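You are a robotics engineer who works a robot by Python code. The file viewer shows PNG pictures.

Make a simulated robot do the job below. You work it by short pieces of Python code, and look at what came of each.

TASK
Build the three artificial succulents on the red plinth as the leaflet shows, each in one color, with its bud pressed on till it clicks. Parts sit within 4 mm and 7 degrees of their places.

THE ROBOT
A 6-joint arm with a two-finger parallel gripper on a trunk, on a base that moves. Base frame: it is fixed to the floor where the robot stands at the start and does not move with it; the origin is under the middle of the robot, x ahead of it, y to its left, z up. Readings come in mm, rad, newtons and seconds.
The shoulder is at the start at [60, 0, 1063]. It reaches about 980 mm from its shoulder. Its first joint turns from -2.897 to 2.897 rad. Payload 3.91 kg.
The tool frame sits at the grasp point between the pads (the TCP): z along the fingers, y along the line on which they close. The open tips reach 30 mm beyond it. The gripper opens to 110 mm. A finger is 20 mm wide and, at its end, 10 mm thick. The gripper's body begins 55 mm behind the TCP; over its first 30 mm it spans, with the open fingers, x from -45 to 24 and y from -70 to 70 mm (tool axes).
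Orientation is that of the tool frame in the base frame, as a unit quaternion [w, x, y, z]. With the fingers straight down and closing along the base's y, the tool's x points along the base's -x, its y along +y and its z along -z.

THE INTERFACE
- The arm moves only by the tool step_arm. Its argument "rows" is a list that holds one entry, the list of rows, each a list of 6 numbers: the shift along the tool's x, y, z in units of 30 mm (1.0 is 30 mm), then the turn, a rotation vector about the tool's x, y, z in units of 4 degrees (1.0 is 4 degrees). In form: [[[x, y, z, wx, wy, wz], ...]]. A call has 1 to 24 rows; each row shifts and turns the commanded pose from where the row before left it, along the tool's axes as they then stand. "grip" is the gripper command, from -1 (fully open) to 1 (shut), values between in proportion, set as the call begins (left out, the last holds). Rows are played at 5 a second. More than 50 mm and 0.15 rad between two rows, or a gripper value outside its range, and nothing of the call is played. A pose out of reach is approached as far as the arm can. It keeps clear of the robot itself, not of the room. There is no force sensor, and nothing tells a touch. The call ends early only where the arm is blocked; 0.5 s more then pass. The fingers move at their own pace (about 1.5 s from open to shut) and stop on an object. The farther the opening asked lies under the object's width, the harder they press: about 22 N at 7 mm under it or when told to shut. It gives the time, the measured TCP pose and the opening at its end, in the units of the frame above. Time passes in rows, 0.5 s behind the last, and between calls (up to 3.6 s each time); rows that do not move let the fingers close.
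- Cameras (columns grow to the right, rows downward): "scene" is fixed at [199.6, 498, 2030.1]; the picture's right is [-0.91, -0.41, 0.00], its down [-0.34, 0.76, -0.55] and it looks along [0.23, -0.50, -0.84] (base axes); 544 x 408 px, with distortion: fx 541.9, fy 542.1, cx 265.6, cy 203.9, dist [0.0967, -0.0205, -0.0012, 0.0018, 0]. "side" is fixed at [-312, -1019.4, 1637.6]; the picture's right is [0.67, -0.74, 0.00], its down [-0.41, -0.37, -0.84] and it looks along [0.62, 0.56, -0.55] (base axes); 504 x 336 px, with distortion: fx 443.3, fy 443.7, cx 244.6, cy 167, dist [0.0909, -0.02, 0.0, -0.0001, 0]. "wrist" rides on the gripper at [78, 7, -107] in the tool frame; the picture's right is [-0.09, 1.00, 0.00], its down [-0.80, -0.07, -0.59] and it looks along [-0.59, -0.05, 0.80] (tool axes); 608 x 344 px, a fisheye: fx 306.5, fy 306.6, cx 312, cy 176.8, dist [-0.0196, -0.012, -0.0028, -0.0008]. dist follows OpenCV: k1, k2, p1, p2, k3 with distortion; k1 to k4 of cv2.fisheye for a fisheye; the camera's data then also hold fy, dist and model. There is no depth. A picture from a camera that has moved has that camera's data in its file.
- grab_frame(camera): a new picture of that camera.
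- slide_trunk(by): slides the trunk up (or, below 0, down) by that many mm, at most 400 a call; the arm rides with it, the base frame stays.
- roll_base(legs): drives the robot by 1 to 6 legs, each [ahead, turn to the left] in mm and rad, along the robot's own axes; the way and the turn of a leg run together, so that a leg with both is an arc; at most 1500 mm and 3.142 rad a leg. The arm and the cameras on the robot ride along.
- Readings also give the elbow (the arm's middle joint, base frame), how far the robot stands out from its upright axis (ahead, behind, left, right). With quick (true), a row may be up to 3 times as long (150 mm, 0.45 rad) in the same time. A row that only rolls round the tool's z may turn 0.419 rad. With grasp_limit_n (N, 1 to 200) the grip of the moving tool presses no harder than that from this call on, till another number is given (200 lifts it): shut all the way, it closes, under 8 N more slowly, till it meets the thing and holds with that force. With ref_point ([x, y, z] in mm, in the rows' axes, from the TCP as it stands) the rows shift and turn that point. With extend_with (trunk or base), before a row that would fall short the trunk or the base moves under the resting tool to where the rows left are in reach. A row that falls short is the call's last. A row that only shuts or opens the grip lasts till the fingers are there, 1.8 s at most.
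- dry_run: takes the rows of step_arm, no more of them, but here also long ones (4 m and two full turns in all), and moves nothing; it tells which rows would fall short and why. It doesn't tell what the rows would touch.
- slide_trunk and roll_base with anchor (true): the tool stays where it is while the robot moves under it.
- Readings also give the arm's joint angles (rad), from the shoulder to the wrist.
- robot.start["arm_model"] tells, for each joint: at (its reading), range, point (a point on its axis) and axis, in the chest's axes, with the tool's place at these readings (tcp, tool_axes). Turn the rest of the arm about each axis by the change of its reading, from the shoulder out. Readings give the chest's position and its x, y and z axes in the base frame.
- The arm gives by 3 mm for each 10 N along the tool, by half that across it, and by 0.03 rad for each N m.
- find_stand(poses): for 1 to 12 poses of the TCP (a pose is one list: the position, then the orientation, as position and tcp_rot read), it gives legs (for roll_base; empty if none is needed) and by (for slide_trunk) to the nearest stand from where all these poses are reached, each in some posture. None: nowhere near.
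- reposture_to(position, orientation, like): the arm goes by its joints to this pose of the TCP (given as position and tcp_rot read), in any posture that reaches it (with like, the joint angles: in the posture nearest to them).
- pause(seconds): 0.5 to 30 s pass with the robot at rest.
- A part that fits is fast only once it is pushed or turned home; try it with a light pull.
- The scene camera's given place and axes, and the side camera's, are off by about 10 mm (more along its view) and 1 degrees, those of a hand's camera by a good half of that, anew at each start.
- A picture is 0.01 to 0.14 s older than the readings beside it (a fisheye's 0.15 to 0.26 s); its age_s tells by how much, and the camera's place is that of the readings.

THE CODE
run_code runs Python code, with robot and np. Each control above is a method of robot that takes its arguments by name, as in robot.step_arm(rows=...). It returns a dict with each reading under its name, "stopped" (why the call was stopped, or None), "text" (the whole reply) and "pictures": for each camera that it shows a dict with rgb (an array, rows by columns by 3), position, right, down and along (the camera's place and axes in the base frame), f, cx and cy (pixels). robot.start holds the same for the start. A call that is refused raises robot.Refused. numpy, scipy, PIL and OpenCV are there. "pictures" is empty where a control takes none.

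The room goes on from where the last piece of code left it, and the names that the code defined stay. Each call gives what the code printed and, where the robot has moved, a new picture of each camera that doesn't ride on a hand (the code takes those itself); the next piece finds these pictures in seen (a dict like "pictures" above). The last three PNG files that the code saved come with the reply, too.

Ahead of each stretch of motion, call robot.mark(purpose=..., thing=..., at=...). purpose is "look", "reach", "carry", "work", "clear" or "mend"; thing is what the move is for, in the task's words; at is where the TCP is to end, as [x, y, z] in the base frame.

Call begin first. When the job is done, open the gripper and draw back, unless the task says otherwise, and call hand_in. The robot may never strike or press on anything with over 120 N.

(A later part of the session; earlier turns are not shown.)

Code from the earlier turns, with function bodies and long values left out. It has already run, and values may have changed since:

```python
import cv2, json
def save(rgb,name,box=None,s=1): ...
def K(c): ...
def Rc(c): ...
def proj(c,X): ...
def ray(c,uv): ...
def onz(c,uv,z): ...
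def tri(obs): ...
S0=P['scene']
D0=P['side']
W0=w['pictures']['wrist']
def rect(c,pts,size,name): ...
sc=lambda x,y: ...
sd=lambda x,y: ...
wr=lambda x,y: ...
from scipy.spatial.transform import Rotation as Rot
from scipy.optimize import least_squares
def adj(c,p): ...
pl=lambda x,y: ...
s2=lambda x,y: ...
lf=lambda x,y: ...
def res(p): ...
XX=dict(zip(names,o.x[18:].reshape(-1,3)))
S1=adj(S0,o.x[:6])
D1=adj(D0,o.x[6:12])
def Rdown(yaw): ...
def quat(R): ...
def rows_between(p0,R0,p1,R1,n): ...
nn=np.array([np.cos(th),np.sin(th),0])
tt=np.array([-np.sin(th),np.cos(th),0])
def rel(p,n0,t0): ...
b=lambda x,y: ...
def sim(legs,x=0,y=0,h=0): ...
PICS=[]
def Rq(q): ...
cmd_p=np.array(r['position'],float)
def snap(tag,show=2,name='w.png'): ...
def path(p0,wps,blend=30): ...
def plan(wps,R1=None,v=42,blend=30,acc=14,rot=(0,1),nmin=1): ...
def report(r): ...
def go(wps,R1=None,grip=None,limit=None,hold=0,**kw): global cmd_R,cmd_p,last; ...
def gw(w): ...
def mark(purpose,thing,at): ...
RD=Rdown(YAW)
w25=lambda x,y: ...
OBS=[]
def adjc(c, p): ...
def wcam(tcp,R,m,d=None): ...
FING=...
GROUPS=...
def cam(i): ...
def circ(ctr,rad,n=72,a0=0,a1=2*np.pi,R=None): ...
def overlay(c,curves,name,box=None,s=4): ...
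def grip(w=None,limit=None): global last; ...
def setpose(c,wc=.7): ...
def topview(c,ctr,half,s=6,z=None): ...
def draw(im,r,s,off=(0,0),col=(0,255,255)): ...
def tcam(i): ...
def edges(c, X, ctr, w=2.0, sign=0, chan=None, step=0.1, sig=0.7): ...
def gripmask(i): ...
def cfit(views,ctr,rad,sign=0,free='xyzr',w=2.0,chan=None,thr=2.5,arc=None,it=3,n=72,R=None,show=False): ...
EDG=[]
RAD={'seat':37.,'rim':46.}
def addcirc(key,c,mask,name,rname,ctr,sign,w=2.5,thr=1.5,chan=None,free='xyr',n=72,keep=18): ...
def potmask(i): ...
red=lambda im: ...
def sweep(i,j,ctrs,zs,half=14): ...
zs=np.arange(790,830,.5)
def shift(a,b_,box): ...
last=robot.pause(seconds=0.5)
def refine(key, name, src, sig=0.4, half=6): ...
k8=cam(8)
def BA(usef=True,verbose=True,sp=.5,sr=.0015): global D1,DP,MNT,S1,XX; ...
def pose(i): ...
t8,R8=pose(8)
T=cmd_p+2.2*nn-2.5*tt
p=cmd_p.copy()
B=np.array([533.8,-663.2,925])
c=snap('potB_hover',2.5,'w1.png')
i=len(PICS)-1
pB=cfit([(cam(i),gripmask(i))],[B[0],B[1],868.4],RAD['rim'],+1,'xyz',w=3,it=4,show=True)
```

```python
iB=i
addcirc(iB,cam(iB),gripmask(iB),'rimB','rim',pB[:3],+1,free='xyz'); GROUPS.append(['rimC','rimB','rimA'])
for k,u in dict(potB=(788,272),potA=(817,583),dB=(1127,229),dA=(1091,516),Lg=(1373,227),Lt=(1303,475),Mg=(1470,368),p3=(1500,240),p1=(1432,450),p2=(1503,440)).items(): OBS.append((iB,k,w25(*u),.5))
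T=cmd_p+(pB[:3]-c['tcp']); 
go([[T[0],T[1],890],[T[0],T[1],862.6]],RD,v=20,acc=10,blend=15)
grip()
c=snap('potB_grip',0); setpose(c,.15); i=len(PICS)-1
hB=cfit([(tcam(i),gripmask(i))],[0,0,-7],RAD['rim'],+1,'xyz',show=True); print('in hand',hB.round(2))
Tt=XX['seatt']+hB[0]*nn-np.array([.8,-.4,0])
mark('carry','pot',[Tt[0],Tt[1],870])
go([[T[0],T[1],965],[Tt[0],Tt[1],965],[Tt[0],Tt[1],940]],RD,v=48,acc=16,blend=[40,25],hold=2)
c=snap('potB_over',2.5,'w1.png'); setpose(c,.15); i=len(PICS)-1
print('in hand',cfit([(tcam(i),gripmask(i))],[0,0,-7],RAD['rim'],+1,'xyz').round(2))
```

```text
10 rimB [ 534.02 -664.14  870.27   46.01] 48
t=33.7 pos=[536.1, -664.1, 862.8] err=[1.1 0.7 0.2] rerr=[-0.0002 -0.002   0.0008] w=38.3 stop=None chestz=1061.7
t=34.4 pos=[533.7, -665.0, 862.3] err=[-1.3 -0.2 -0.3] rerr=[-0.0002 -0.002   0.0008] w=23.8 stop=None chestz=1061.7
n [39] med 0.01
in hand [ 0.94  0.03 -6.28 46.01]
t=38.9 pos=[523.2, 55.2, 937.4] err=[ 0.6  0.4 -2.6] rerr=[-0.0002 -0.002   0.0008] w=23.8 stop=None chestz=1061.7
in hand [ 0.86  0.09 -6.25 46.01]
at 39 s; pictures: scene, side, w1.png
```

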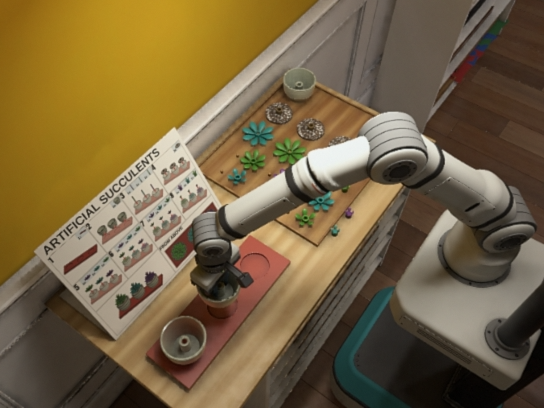

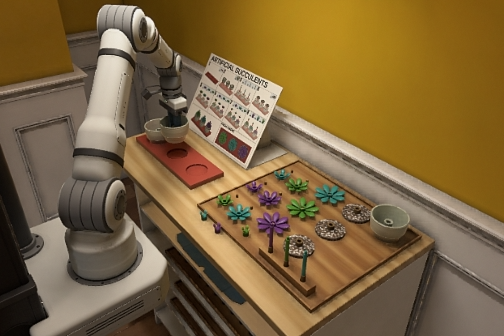

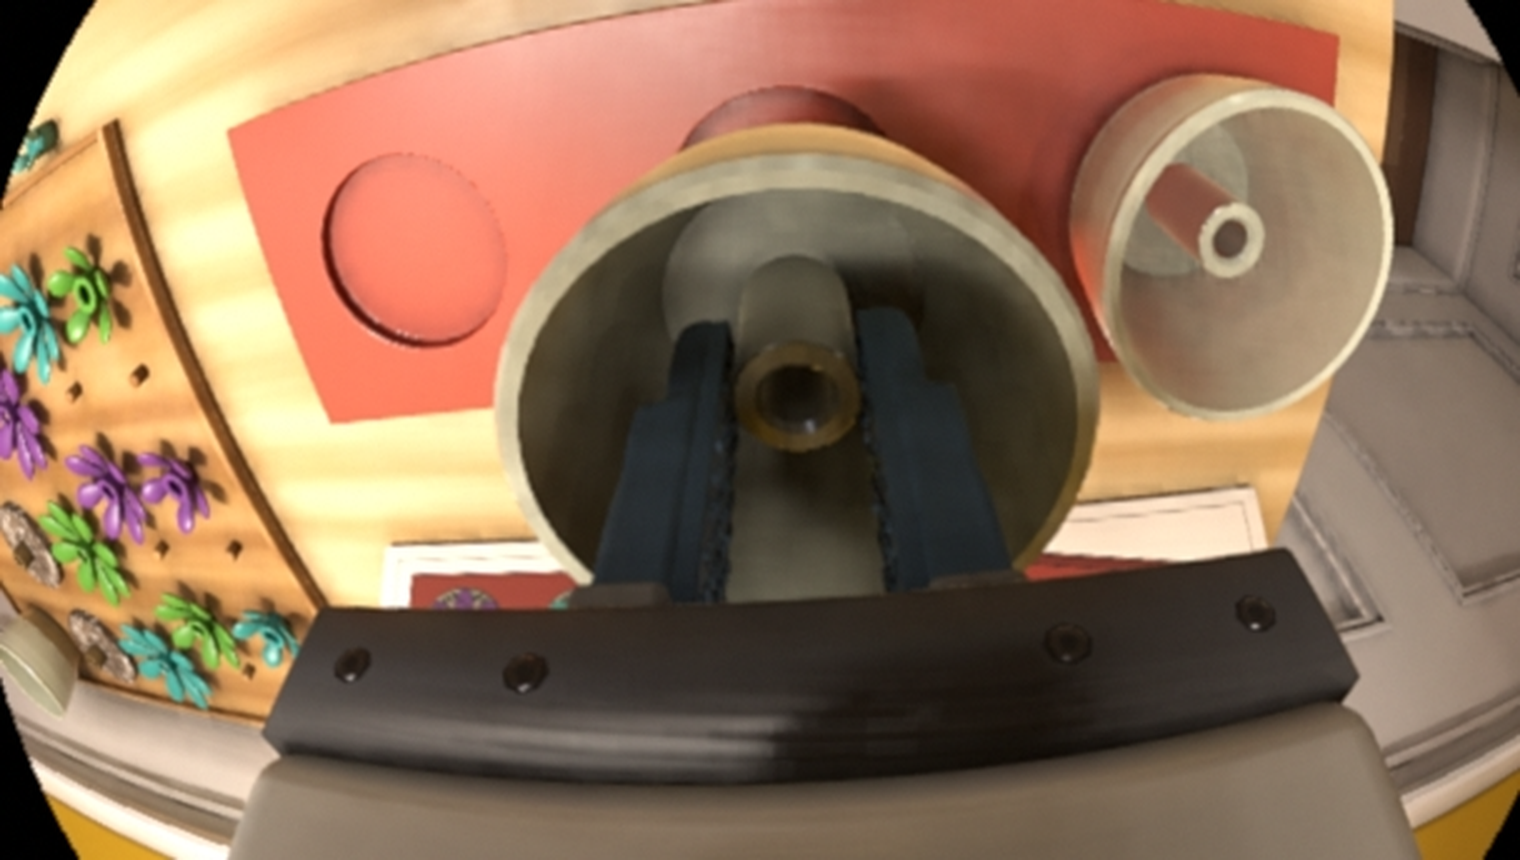

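```python
def potmask(i,h=None):
    if h is None: h=cfit([(tcam(i),gripmask(i))],[0,0,-7],RAD['rim'],+1,'xyz')[:3]
    m=gripmask(i); P_=np.vstack([circ(h+[0,0,dz],r_) for dz,r_ in((0,51.5),(19,51.5),(37,49.5),(49,45))])
    cv2.fillConvexPoly(m,cv2.convexHull(np.round(proj(tcam(i),P_)).astype(np.int32)),1); return cv2.dilate(m,np.ones((5,5),np.uint8))
i=len(PICS)-1; k=cam(i)
addcirc(i,k,potmask(i),'seatt','seat',XX['seatt'],+1,chan=red,thr=1.0,free='xy')
addcirc(i,k,potmask(i),'seatp','seat',XX['seatp'],+1,chan=red,thr=1.0,free='xyr')
addcirc(i,k,None,'rimg','rim',XX['seatg']+[0,0,61],+1,free='xyz',w=3)
for s in 'tp': addcirc(9,cam(9),potmask(9),'seat'+s,'seat',XX['seat'+s],+1,chan=red,thr=1.0,free='xyr')
addcirc(9,cam(9),gripmask(9),'rimg','rim',XX['seatg']+[0,0,61],+1,free='xyz',w=3)
for k_,u in dict(plA=(331,423),plB=(228,130),plC=(1339,36),p6=(138,376),p5=(73,391),p4=(234,549),p3=(162,549),p1=(248,671),lfBR=(388,545),Sg=(86,297),Mt=(22,320),Sp=(178,487),Mp=(110,491),St=(266,630)).items(): OBS.append((i,k_,w25(*u),.6))
for k_,u in dict(plA=(84,542),plC=(1088,19),lfBR=(167,644)).items(): OBS.append((9,k_,w25(*u),.6))
for c in PICS: setpose(c,.5)
BA(sp=.7)
t_,R_=pose(i); relT=(XX['seatt']-t_)@np.array([nn,tt,[0,0,1]]).T; print('seat t rel',relT.round(2),R_[:,2])
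```

```text
12 seatt [521.31  53.64 815.81  37.29] 16
12 seatp [497.2  -72.65 816.13  36.9 ] 72
12 rimg [546.11 181.15 874.6   46.01] 68
9 seatt [521.69  54.02 815.81  37.36] 72
9 seatp [497.57 -74.22 816.13  37.1 ] 68
9 rimg [546.31 182.28 876.87  46.01] 44
rms 0.45 mount [-1.1289 -2.5295  4.3037  0.0055 -0.0003  0.0017] +- [0.4598 0.304  0.5663 0.0012 0.0016 0.0012] {'seat': 37.31, 'rim': 46.17}
0 after_base true-cmd [-0.2  0.2  0.2] true-read [-0.2  0.2  0.2] [ 0.0006 -0.      0.0015]
1 over_tray true-cmd [-3.5 -0.2  1.9] true-read [-2.5 -0.6  1.6] [ 0.0002  0.0008 -0.002 ]
10 potB_hover true-cmd [-0.6  0.9 -0.5] true-read [ 0.6  0.1 -0.7] [-0.0002  0.0002  0.0004]
12 potB_over true-cmd [0.7 0.9 0.7] true-read [0.1 0.5 3.3] [ 0.      0.0003 -0.0001]
2 potC_hover true-cmd [ 0.8  0.1 -0.2] true-read [ 0.6 -1.7  0.5] [ 0.0006 -0.0008 -0.0002]
3 potC_pre true-cmd [-0.9 -1.4  0.3] true-read [ 0.6 -1.3  1.4] [-0.0002  0.0007  0.0004]
5 potC_mid true-cmd [ 1.6 -4.8 -1.7] true-read [ 0.7 -3.6  0.4] [ 0.0008 -0.0006 -0.0002]
6 potC_over true-cmd [-1.  -0.6  3.3] true-read [-1.9 -0.5  5.9] [-0.0028  0.0001 -0.0008]
8 potC_over2 true-cmd [-0.1 -0.5 -1.4] true-read [-1.1 -0.   1. ] [-0.0007 -0.0002 -0.0008]
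9 potC_down true-cmd [ 0.6 -0.5 -1. ] true-read [-0.1  0.1  0.3] [ 0.     -0.0001  0.0002]
Bg [ 380.9 -401.5  817.3] | Bp [ 341.7 -329.6  811.2] | Lg [ 572.7 -454.6  815.3] | Lp [ 459.6 -433.6  815.2] | Lt [ 685.8 -476.   815.3]
Mg [ 652.2 -376.   816.8] | Mp [ 538.6 -354.8  816.6] | Mt [ 425.8 -333.7  816.8] | Sg [ 439.7 -261.4  816.5] | Sp [ 552.5 -282.2  816.4]
St [ 664.8 -304.6  816.5] | dA [ 666.4 -582.   825. ] | dB [ 553.8 -565.1  825. ] | dC [ 440.1 -539.8  825. ] | lfBR [ 628.2 -178.7  802.5]
lfTL [ 851.5  205.4 1062. ] | lfTR [ 774.6 -206.9 1061.9] | p1 [ 704.3 -379.4  808.5] | p2 [ 717.3 -307.4  808.4] | p3 [ 591.6 -357.4  808.6]
p4 [ 604.3 -284.9  808.4] | p5 [ 478.  -336.9  808.6] | p6 [ 491.5 -265.2  808.6] | plA [ 549.8 -149.6  816.5] | plB [ 423.1 -125.2  816.6]
plC [493.9 258.6 816.5] | plD [620.2 234.3 816.6] | potA [ 645.5 -684.9  849. ] | potB [ 533.9 -664.2  849. ] | potC [ 408.1 -640.   849. ]
rimB [ 534.7 -664.1  869. ] | rimC [ 408.9 -640.1  868.9] | rimg [546.6 182.2 876.6] | sbg [ 345.6 -569.3  827.6] | sbp [ 356.7 -509.3  827.6]
sbt [ 333.9 -628.3  827.9] | seatg [545.7 182.1 816.6] | seatp [497.9 -74.  816.5] | seatt [521.8  54.2 816.2] | stg [ 345.9 -567.7  918.8]
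stp [ 357.7 -509.3  918.9] | stt [ 335.4 -626.1  918.9] | tray1 [ 381.7 -203.   804.1] | tray2 [ 289.2 -685.2  804.2] | 
outlier W0 potC [-1.5  0.8]
outlier D stp [ 0.3 -1.8]
outlier W0 plC [2.  1.6]
outlier 0 tray2 [-0.   2.1]
outlier 12 Mt [2.  0.4]
outlier 12 St [1.8 1.9]
seat t rel [  -1.15   -1.74 -124.52] [ 0.00066293 -0.00008005 -0.99999978]
at 39 s; pictures: none, as the robot has not moved
```

```python
T=cmd_p-0.3*nn-1.8*tt
go([[T[0],T[1],905],[T[0],T[1],869.2]],RD,v=16,acc=8,blend=15,hold=1)
c=snap('potB_down',2,'w1.png'); setpose(c,.5); i=len(PICS)-1
h=cfit([(tcam(i),gripmask(i))],[0,0,-7],RAD['rim'],+1,'xyz'); print('in hand',h.round(2))
a=cfit([(cam(i),gripmask(i))],[*XX['seatt'][:2],876.6],RAD['rim'],+1,'xyz');b_=cfit([(cam(i),potmask(i))],XX['rimg'],RAD['rim'],+1,'xyz',w=3,it=4,show=True)
sp_=cfit([(cam(i),potmask(i))],XX['seatp'],RAD['seat'],+1,'xyz',chan=red,thr=1.0,w=3,it=5,show=True)
print(a.round(2),b_.round(2),sp_.round(2))
```

```text
t=40.6 pos=[520.9, 52.7, 870.0] err=[-1.1 -0.4  0.8] rerr=[ 0.0016 -0.0042  0.0008] w=23.8 stop=None chestz=1061.8
in hand [ 0.62  0.11 -6.01 46.17]
n [48] med 0.08
n [72] med 0.1
[520.85  53.14 875.62  46.17] [545.65 181.3  874.91  46.17] [497.15 -75.06 815.81  37.31]
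at 41 s; pictures: scene, side, w1.png
```

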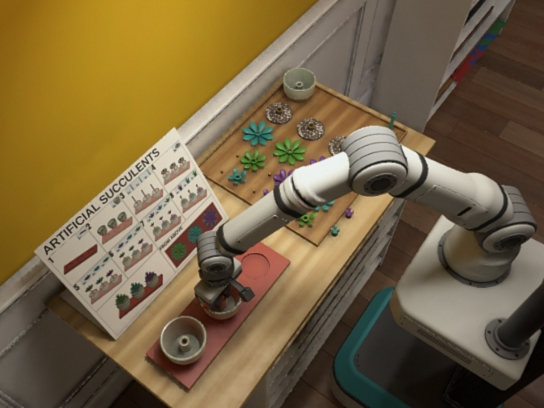

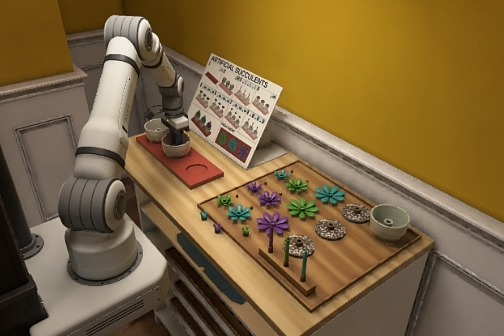

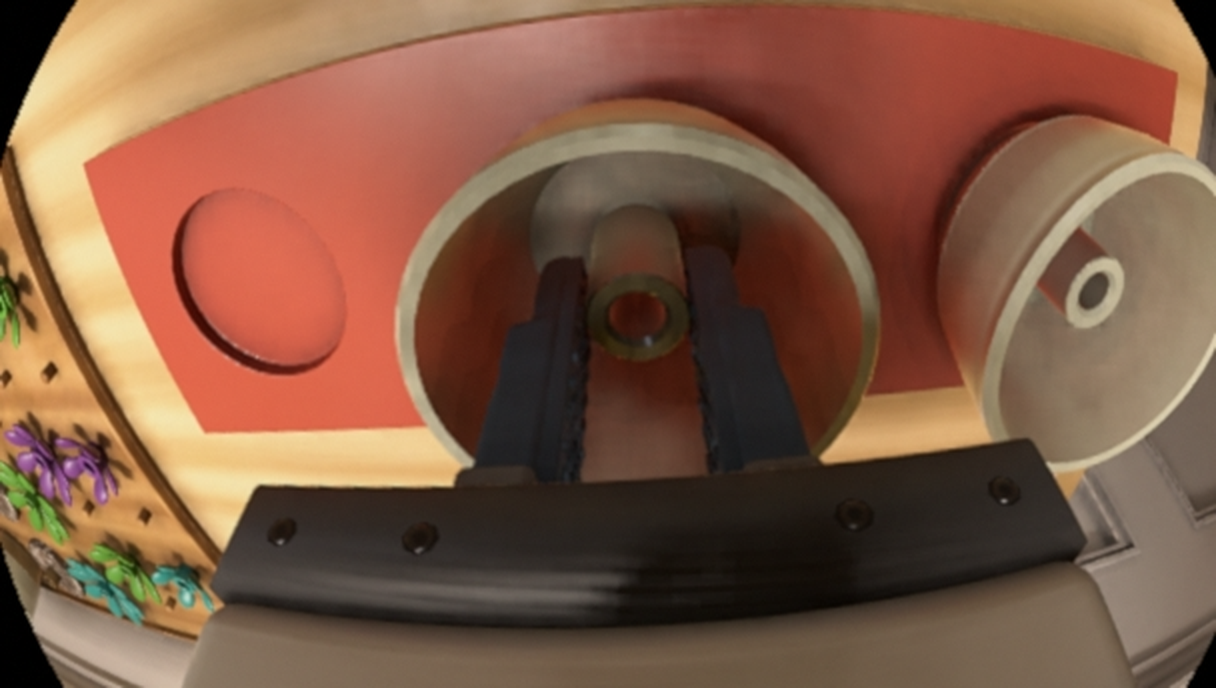

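```python
p=cmd_p.copy()
mark('clear','pot',[p[0],p[1],925])
grip(38)
A=np.array([646.3,-685.0,925])
mark('reach','pot',[A[0],A[1],862])
go([[p[0],p[1],945],A],RD,v=49,acc=18,blend=35,hold=2)
c=snap('potA_hover',2.5,'w1.png'); setpose(c,.5); iA=i=len(PICS)-1
pA=cfit([(cam(i),gripmask(i))],[A[0],A[1],868.9],RAD['rim'],+1,'xyz',w=3,it=4,show=True); print(pA.round(2),c['tcp'])
assert np.linalg.norm(pA[:3]-[A[0],A[1],869])<5
T=cmd_p+(pA[:3]-c['tcp']); 
go([[T[0],T[1],890],[T[0],T[1],862.3]],RD,v=20,acc=10,blend=15)
grip()
c=snap('potA_grip',0); setpose(c,.5); i=len(PICS)-1
hA=cfit([(tcam(i),gripmask(i))],[0,0,-7],RAD['rim'],+1,'xyz',show=True); print('in hand',hA.round(2))
assert 21<last['width']<25
Tt=XX['seatp']+hA[0]*nn-np.array([.6,.9,0])
mark('carry','pot',[Tt[0],Tt[1],870])
go([[T[0],T[1],965],[Tt[0],Tt[1],965],[Tt[0],Tt[1],940]],RD,v=48,acc=16,blend=[40,25],hold=2)
c=snap('potA_over',2.5,'w2.png'); setpose(c,.5); i=len(PICS)-1
print('in hand',cfit([(tcam(i),gripmask(i))],[0,0,-7],RAD['rim'],+1,'xyz').round(2))
```

```text
t=41.4 pos=[521.7, 51.5, 869.4] err=[-0.3 -1.6  0.2] rerr=[-0.0002 -0.002   0.0008] w=37.7 stop=None chestz=1061.7
t=45.7 pos=[645.9, -686.7, 924.9] err=[-0.4 -1.7 -0.1] rerr=[ 0.0018 -0.0022  0.0008] w=37.7 stop=None chestz=1061.7
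n [48] med 0.05
[ 647.99 -684.87  868.66   46.17] [ 646.1  -685.85  924.95]
t=47.2 pos=[648.1, -683.9, 862.7] err=[-0.1  0.1  0.4] rerr=[-0.0002 -0.002   0.0008] w=37.7 stop=None chestz=1061.7
t=48.0 pos=[648.4, -684.1, 862.4] err=[ 0.2 -0.1  0.1] rerr=[-0.0002 -0.002   0.0008] w=23.5 stop=None chestz=1061.7
n [42] med 0.01
in hand [ 1.32  0.08 -6.94 46.17]
t=52.1 pos=[496.4, -75.5, 937.9] err=[-2.2 -0.4 -2.1] rerr=[-0.0002 -0.002  -0.0012] w=23.5 stop=None chestz=1061.7
in hand [ 1.25  0.08 -6.89 46.17]
at 52 s; pictures: scene, side, w1.png, w2.png
```

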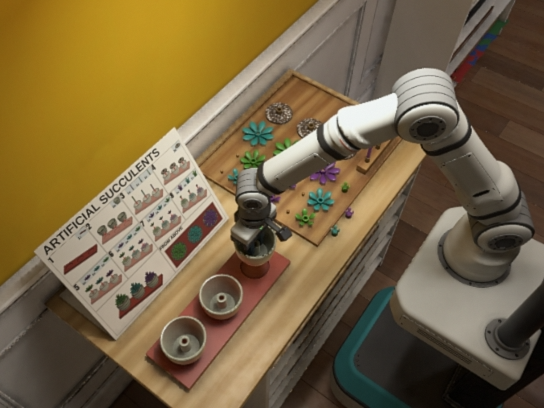

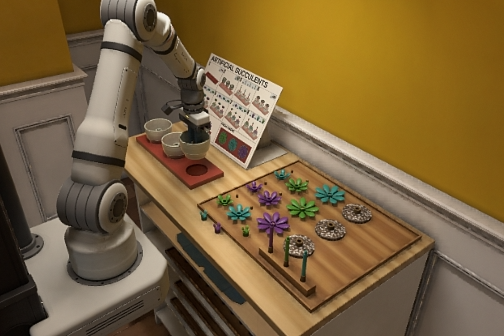

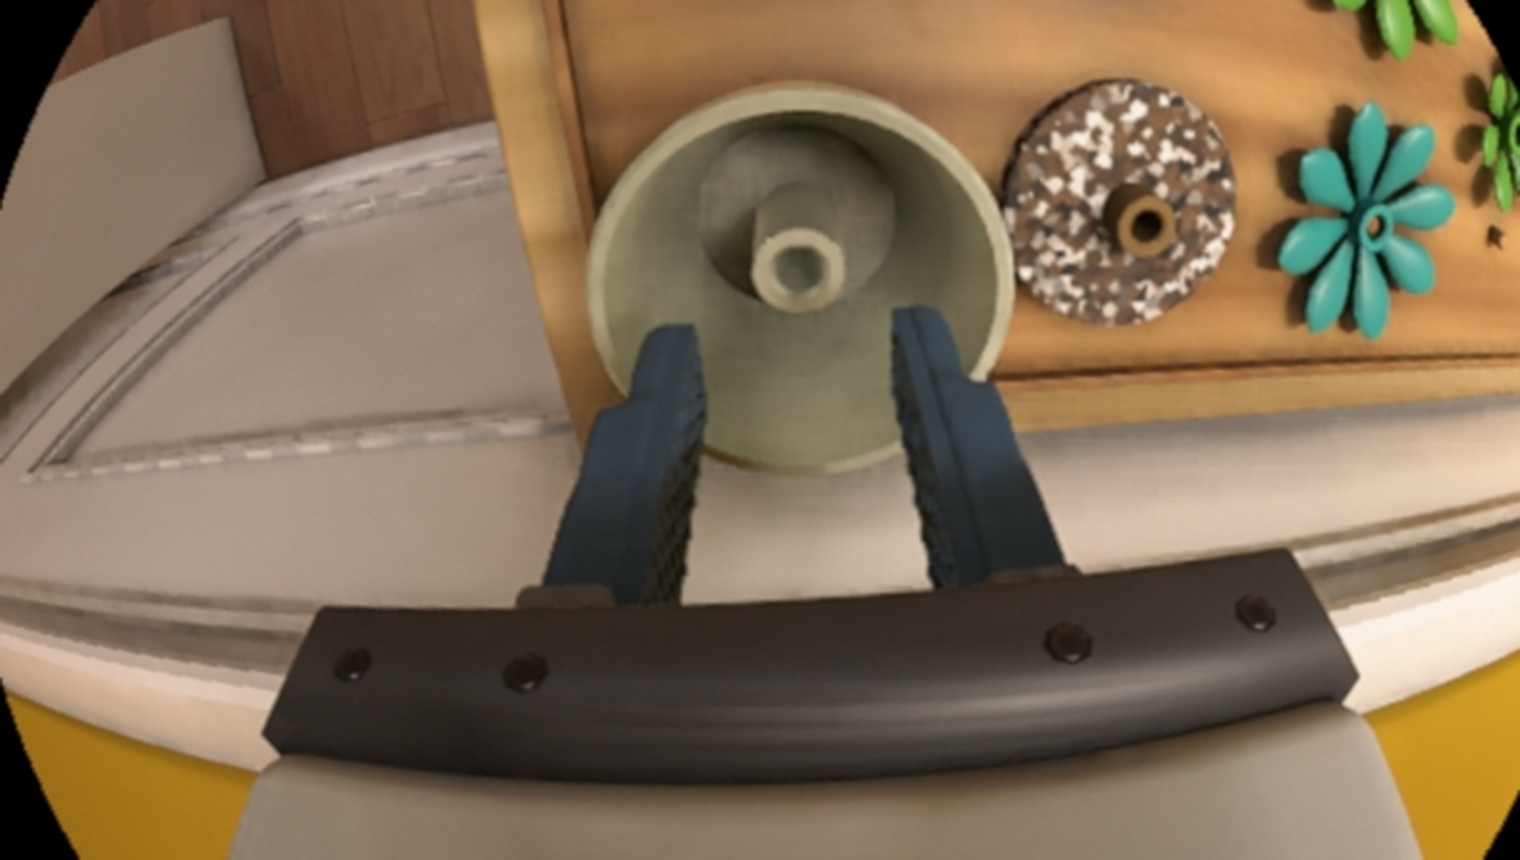

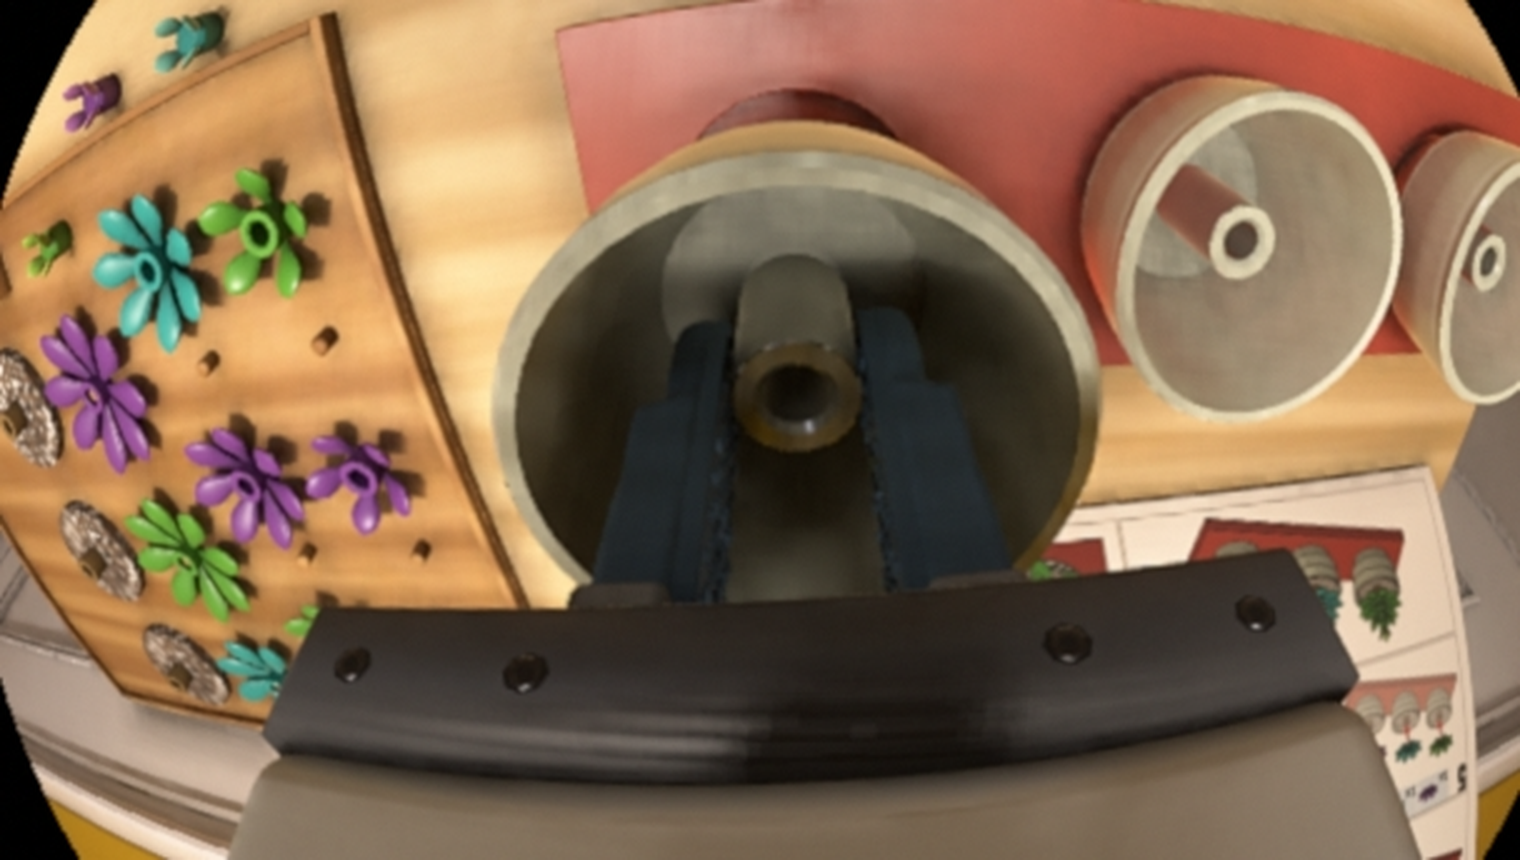

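```python
i=len(PICS)-1; k=cam(i)
addcirc(iA,cam(iA),gripmask(iA),'rimA','rim',pA[:3],+1,free='xyz')
addcirc(iA+1,cam(iA+1),gripmask(iA+1),'rimA','rim',pA[:3],+1,free='xyz')
addcirc(iB+1,cam(iB+1),gripmask(iB+1),'rimB','rim',pB[:3],+1,free='xyz')
for k_,u in dict(potA=(798,269),dA=(1147,226),Lt=(1376,226),p1=(1497,240)).items(): OBS.append((iA,k_,w25(*u),.5))
addcirc(i,k,potmask(i),'seatp','seat',XX['seatp'],+1,chan=red,thr=1.0,free='xy')
addcirc(i,k,None,'rimt','rim',XX['seatt']+[0,0,60],+1,free='xyz',w=3)
addcirc(13,cam(13),gripmask(13),'rimt','rim',XX['seatt']+[0,0,60],+1,free='xyz',w=3)
addcirc(13,cam(13),potmask(13),'rimg','rim',XX['rimg'],+1,free='xyz',w=3)
addcirc(13,cam(13),potmask(13),'seatp','seat',XX['seatp']-[.7,1,0],+1,chan=red,thr=1.0,free='xyr')
GROUPS.append(['rimg','rimt','rimp'])
for k_,u in dict(plB=(556,31),p6=(321,342),p5=(205,365),p4=(419,552),p3=(305,556),Sg=(259,234),Mt=(147,270),Sp=(358,478),Mp=(247,486),Lg=(187,566),Lp=(93,396),bossT=(1242,241),bossG=(1489,260)).items(): OBS.append((i,k_,w25(*u),.5))
OBS+= [(12,'bossG',w25(1231,239),.5),(13,'bossG',wr(1095,292),.5),(13,'bossT',wr(638,317),.5),(9,'bossG',w25(797,409),.5),(13,'plB',wr(84,164),.5),(13,'plA',wr(205,433),.5),(13,'plC',wr(1177,72),.5)]
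BA(sp=.7)
t_,R_=pose(i); relT=(XX['seatp']-t_)@np.array([nn,tt,[0,0,1]]).T; print('seat p rel',relT.round(2),R_[:,2])
print('in hand',cfit([(tcam(i),gripmask(i))],[0,0,-7],RAD['rim'],+1,'xyz').round(2))
```

```text
14 rimA [ 647.99 -684.87  868.69   46.17] 47
15 rimA [ 646.99 -683.72  869.25   46.17] 43
11 rimB [ 533.67 -664.76  868.38   46.17] 40
16 seatp [497.22 -74.44 816.55  37.31] 13
16 rimt [521.4   54.53 876.07  46.17] 72
13 rimt [520.86  53.12 875.61  46.17] 45
13 rimg [545.65 181.3  874.91  46.17] 48
13 seatp [496.92 -74.37 816.55  37.13] 72
rms 0.45 mount [-1.158  -2.6889  4.2815  0.0045 -0.0001  0.0016] +- [0.4469 0.2864 0.5629 0.001  0.0013 0.001 ] {'seat': 37.29, 'rim': 46.1}
0 after_base true-cmd [-0.2  0.1  0.1] true-read [-0.2  0.1  0.1] [0.0003 0.0002 0.0016]
1 over_tray true-cmd [-3.5 -0.3  1.6] true-read [-2.5 -0.7  1.3] [-0.0002  0.0007 -0.0017]
10 potB_hover true-cmd [-0.7  0.8 -0.7] true-read [ 0.5  0.  -0.9] [-0.0004  0.0001  0.0005]
11 potB_grip true-cmd [0.2 0.6 0.2] true-read [1.6 0.8 0.5] [ 0.0002 -0.0001 -0.    ]
12 potB_over true-cmd [0.3 0.8 0.6] true-read [-0.2  0.4  3.2] [-0.0012  0.0003 -0.0001]
13 potB_down true-cmd [0.  0.9 1.6] true-read [1.2 1.2 0.8] [ 0.0014  0.0005 -0.0011]
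14 potA_hover true-cmd [-1.1 -0.8 -0.1] true-read [-0.7  0.9  0. ] [0.0002 0.     0.0002]
15 potA_grip true-cmd [ 0.2 -1.1 -0.4] true-read [-0.  -1.  -0.5] [ 0.0003 -0.0001  0.    ]
16 potA_over true-cmd [-0.7 -0.3 -1.4] true-read [1.5 0.1 0.7] [ 0.0027 -0.0003  0.0002]
2 potC_hover true-cmd [ 0.8  0.2 -0.5] true-read [ 0.6 -1.6  0.2] [ 0.0001 -0.0008 -0.0002]
3 potC_pre true-cmd [-0.9 -1.3  0.1] true-read [ 0.6 -1.2  1.2] [-0.0005  0.001   0.0004]
5 potC_mid true-cmd [ 1.3 -4.8 -1.8] true-read [ 0.4 -3.6  0.3] [ 0.     -0.0008  0.    ]
6 potC_over true-cmd [-1.4 -0.7  3.2] true-read [-2.2 -0.6  5.8] [-0.004  -0.0002 -0.0007]
8 potC_over2 true-cmd [-0.5 -0.6 -1.4] true-read [-1.5 -0.1  1. ] [-0.0015 -0.0003 -0.0007]
9 potC_down true-cmd [ 0.3 -0.7 -1.1] true-read [-0.4 -0.2  0.2] [-0.0007 -0.0001  0.0003]
Bg [ 380.8 -401.5  817.2] | Bp [ 341.5 -329.6  811.2] | Lg [ 572.9 -454.4  815.1] | Lp [ 459.6 -433.5  815. ] | Lt [ 685.5 -475.8  815.2]
Mg [ 652.1 -376.   816.5] | Mp [ 538.6 -354.5  816.2] | Mt [ 425.5 -333.5  816.5] | Sg [ 439.3 -261.3  816.5] | Sp [ 552.  -282.4  816.3]
St [ 664.6 -304.5  816.5] | bossG [545.7 181.8 855.8] | bossT [521.4  54.2 855.8] | dA [ 666.3 -581.6  824.9] | dB [ 553.7 -565.1  824.9]
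dC [ 440.  -539.8  824.9] | lfBR [ 627.9 -178.8  802.5] | lfTL [ 851.   205.2 1062. ] | lfTR [ 774.2 -207.  1061.9] | p1 [ 704.2 -379.8  808.6]
p2 [ 717.  -307.4  808.5] | p3 [ 591.2 -357.7  808.8] | p4 [ 603.8 -285.3  808.5] | p5 [ 477.8 -337.3  808.8] | p6 [ 491.2 -265.4  808.8]
plA [ 549.5 -149.8  816.6] | plB [ 422.4 -125.2  816.7] | plC [493.6 258.3 816.6] | plD [619.8 234.2 816.7] | potA [ 646.1 -685.   848.4]
potB [ 533.9 -664.2  848.4] | potC [ 408.2 -640.   848.5] | rimA [ 647.  -684.8  869. ] | rimB [ 534.4 -664.1  869. ] | rimC [ 408.8 -640.   868.9]
rimg [546.1 182.  876.7] | rimt [521.4  54.2 876.9] | sbg [ 345.5 -569.3  827.4] | sbp [ 356.6 -509.3  827.4] | sbt [ 333.9 -628.2  827.7]
seatg [545.3 181.9 816.7] | seatp [497.6 -74.  816.5] | seatt [521.5  54.  816.2] | stg [ 345.8 -567.7  918.6] | stp [ 357.7 -509.3  918.7]
stt [ 335.3 -626.2  918.7] | tray1 [ 381.5 -203.   804.1] | tray2 [ 289.2 -685.1  803.9] | 
outlier D stp [ 0.4 -1.8]
outlier W0 plC [2.  1.5]
outlier 0 tray2 [-0.1  2.1]
outlier 12 Mt [2.1 0.2]
outlier 12 St [1.9 1.9]
outlier 16 Lg [-0.3 -1.6]
seat p rel [  -0.56    1.33 -122.05] [ 0.00128443  0.002608   -0.99999577]
in hand [ 1.35  0.05 -7.01 46.1 ]
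at 52 s; pictures: none, as the robot has not moved
```

```python
T=cmd_p+0.8*nn+1.0*tt
go([[T[0],T[1],905],[T[0],T[1],869.6]],RD,v=16,acc=8,blend=15,hold=1)
c=snap('potA_down',2,'w1.png'); setpose(c,.5); i=len(PICS)-1
h=cfit([(tcam(i),gripmask(i))],[0,0,-7],RAD['rim'],+1,'xyz'); print('in hand',h.round(2))
a=cfit([(cam(i),gripmask(i))],[*XX['seatp'][:2],876.6],RAD['rim'],+1,'xyz');b_=cfit([(cam(i),potmask(i))],XX['rimt'],RAD['rim'],+1,'xyz',w=3,it=4,show=True)
print(a.round(2),b_.round(2),(b_-a)[:3]@np.array([nn,tt,[0,0,1]]).T)
save(PICS[3]['rgb'],'a.png',(420,0,608,70),7)
save(D0['rgb'],'b.png',(255,215,325,300),12)
```

```text
t=53.6 pos=[499.2, -74.9, 869.8] err=[-0.4 -0.6  0.2] rerr=[-0.0002 -0.002  -0.0012] w=23.5 stop=None chestz=1061.8
in hand [ 1.37  0.06 -7.06 46.1 ]
n [17] med 0.33
[498.06 -74.24 876.77  46.1 ] [516.72  48.35 880.65  46.1 ] [ -4.46080184 123.92929713   3.8814426 ]
at 54 s; pictures: scene, side, w1.png, a.png, b.png
```

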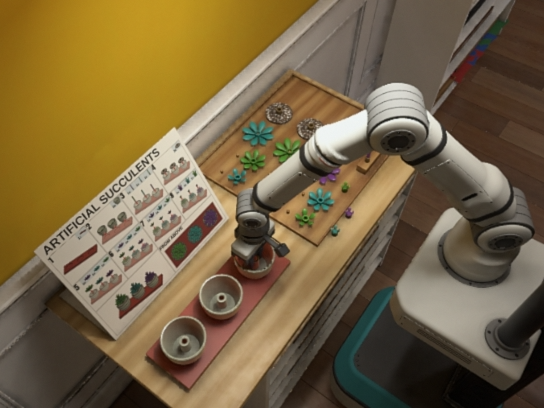

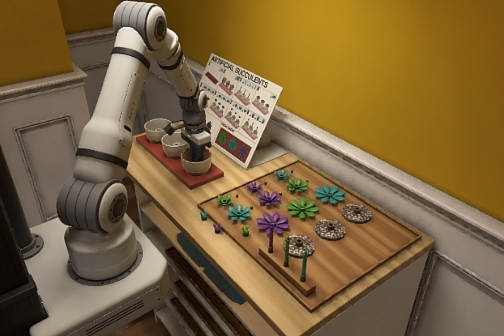

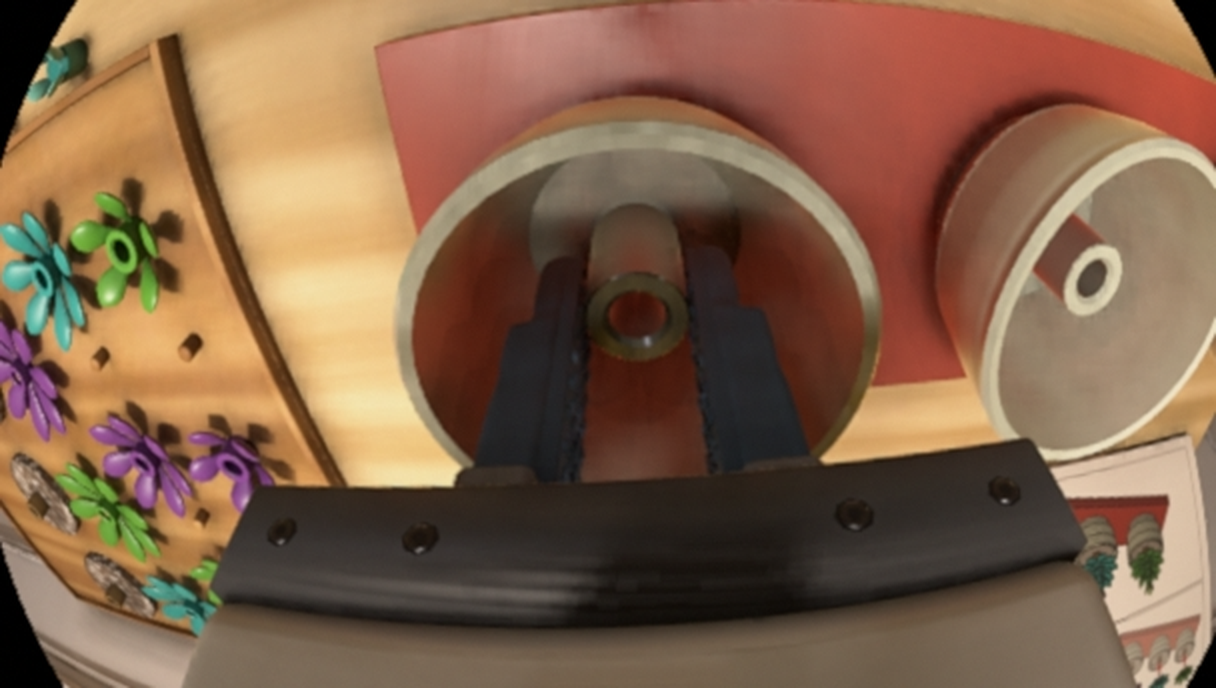

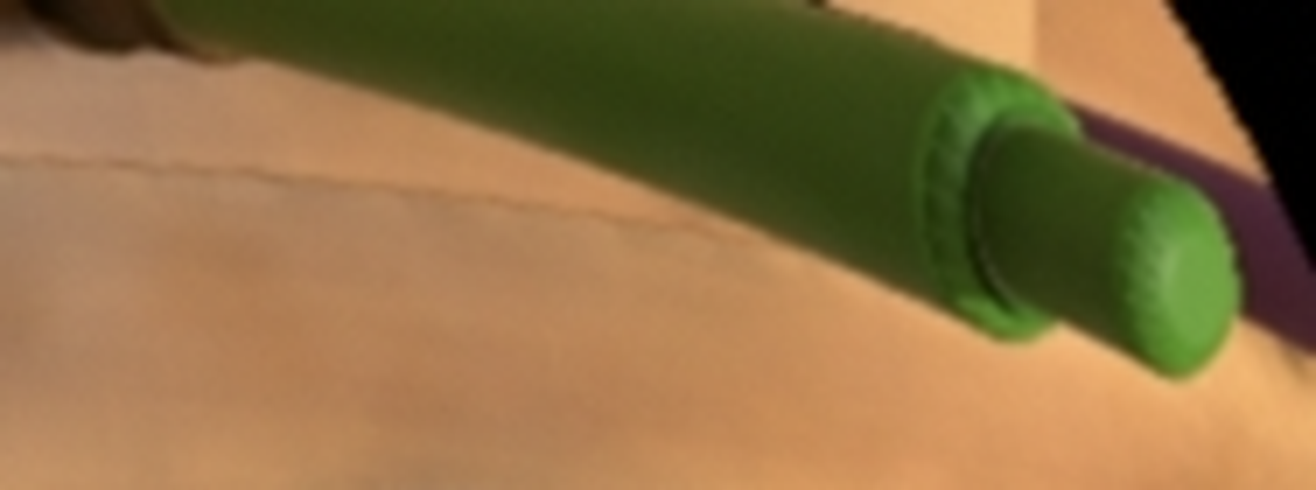

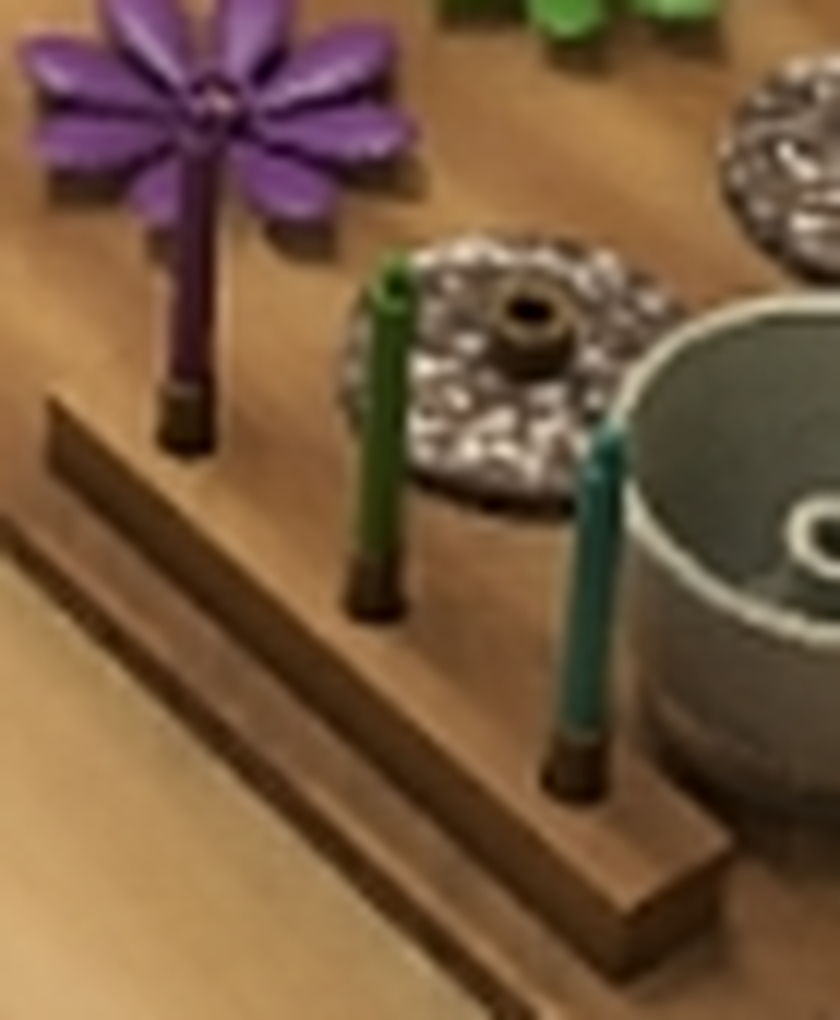

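```python
k=cam(-1)
for n_,u in dict(plB=(374,48),bossT=(1093,279),p6=(185,349),p5=(96,361),Sg=(121,251),Sp=(232,465),Mp=(142,465),Mt=(42,276)).items(): print(n_,(proj(k,XX[n_])[0]-wr(*u)).round(1))
pls=np.vstack([np.linspace(XX[a],XX[b_],40) for a,b_ in(('plA','plB'),('plB','plC'),('plC','plD'),('plD','plA'))])
overlay(k,[circ(XX['rimt'],46.1),circ(XX['bossT'],12),pls,np.array([XX[n_] for n_ in('p6','p5','Sg','Sp','Mp','Mt')])],'a.png',None,2.5)
S1['rgb']=seen['scene']['rgb']
overlay(S1,[circ(XX['rimt'],46.1),circ(XX['rimg'],46.1),pls],'b.png',(130,220,310,400),6)
k=cam(16)
overlay(k,[circ(XX['rimt'],46.1),circ(XX['bossT'],12),pls,np.array([XX[n_] for n_ in('p6','p5','Sg','Sp','Mp','Mt')])],'c.png',None,2.5)
```

```text
plB [-1.8  1.7]
bossT [3.9 4.9]
p6 [-0.2  2.3]
p5 [-0.3  1.8]
Sg [-2.   3.4]
Sp [-0.4  4. ]
Mp [-0.8  1.8]
Mt [-2.2  4.2]
at 54 s; pictures: a.png, b.png, c.png
```

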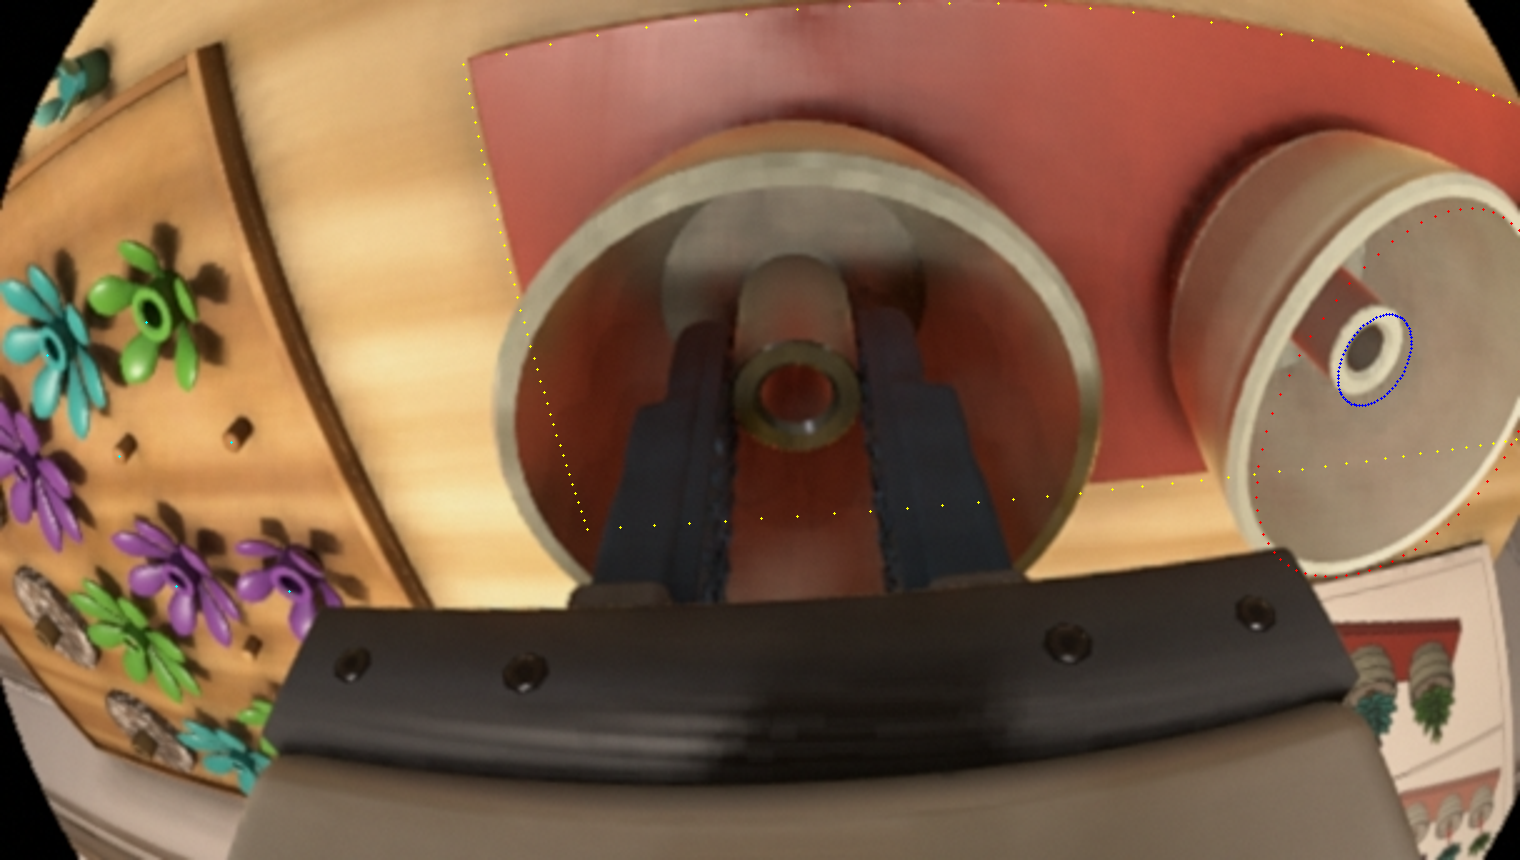

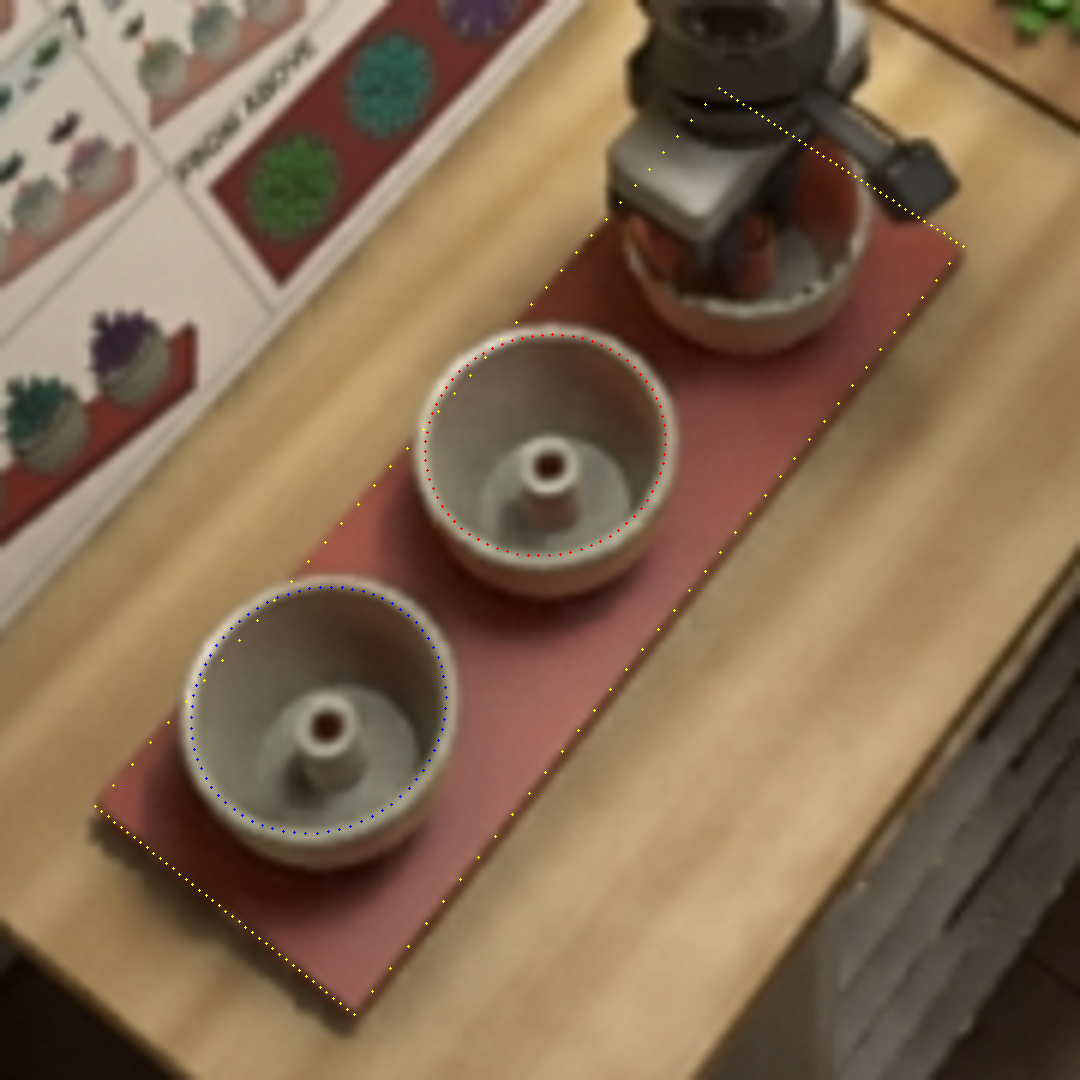

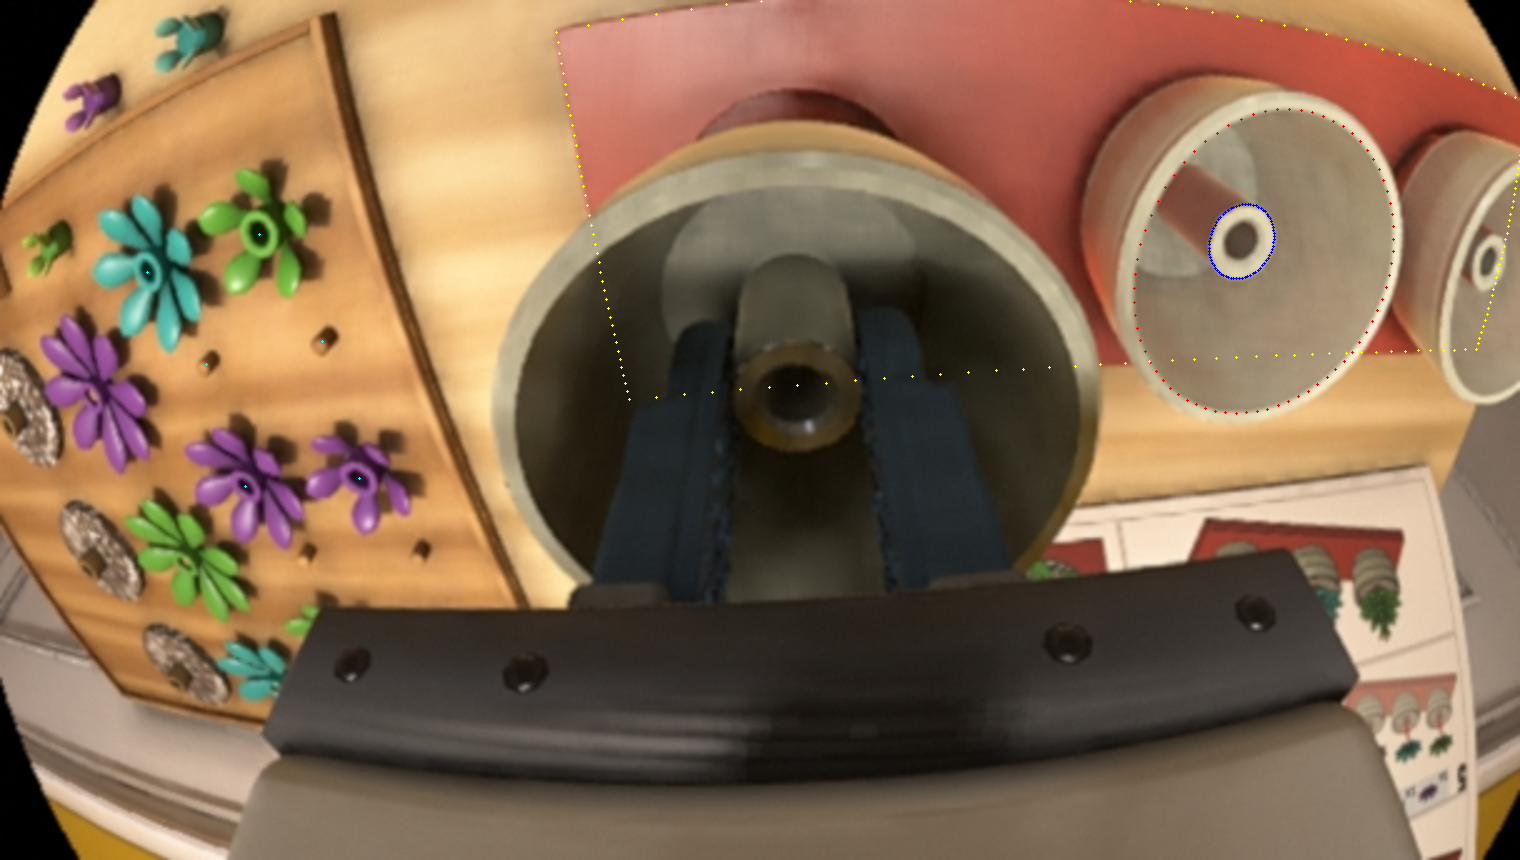

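```python
def pnp(i,pts,circs=(),sp=3.,sr=.003,show=True):
    c=PICS[i]; k0=wcam(c['tcp'],c['R'],MNT); ER=[ray(k0,u)@Rc(k0).T for _,_,u in circs]
    def res(d):
        k=wcam(c['tcp'],c['R'],MNT,d); r=[d[:3]/sp,d[3:]/sr]
        if pts: r.append(((proj(k,[XX[n] for n in pts])-np.array(list(pts.values())))/.6).ravel())
        for (x,rad,u),v in zip(circs,ER):
            dd=v@Rc(k);t=(x[2]-k['position'][2])/dd[:,2];P_=k['position']+dd*t[:,None]
            r.append((np.linalg.norm(P_[:,:2]-x[:2],axis=1)-rad)*k['f']/t/(.3*np.sqrt(max(len(t),10)/10)))
        return np.concatenate(r)
    o=least_squares(res,np.zeros(6),loss='soft_l1'); DP[i%len(PICS)]=o.x
    if show: print('pnp true',(c['tcp']+o.x[:3]).round(2),'true-cmd',(c['tcp']+o.x[:3]-c['cmd_p']).round(2),'rot',o.x[3:].round(4),'rms',np.sqrt(np.mean(o.fun**2)).round(2))
    return o.x
pts17={n_:wr(*u) for n_,u in dict(plB=(374,48),bossT=(1093,279),p6=(185,349),p5=(96,361),Sg=(121,251),Sp=(232,465),Mp=(142,465),Mt=(42,276)).items()}
pnp(17,pts17)
last=robot.pause(seconds=0.5); report(last)
c2=snap('potA_down2',0); setpose(c2,.5); print([shift(PICS[17],c2,b_) for b_ in((20,90,110,200),(500,80,590,200))])
```

```text
pnp true [500.21 -74.3  873.45] true-cmd [ 0.62 -0.04  3.85] rot [0.0021 0.0015 0.0005] rms 1.05
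t=54.1 pos=[499.2, -74.9, 869.8] err=[-0.4 -0.6  0.2] rerr=[-0.      0.     -0.0012] w=23.5 stop=None chestz=1061.7
[array([-3.04,  2.85], dtype=float32), array([3.74, 4.02], dtype=float32)]
at 54 s; pictures: scene, side
```

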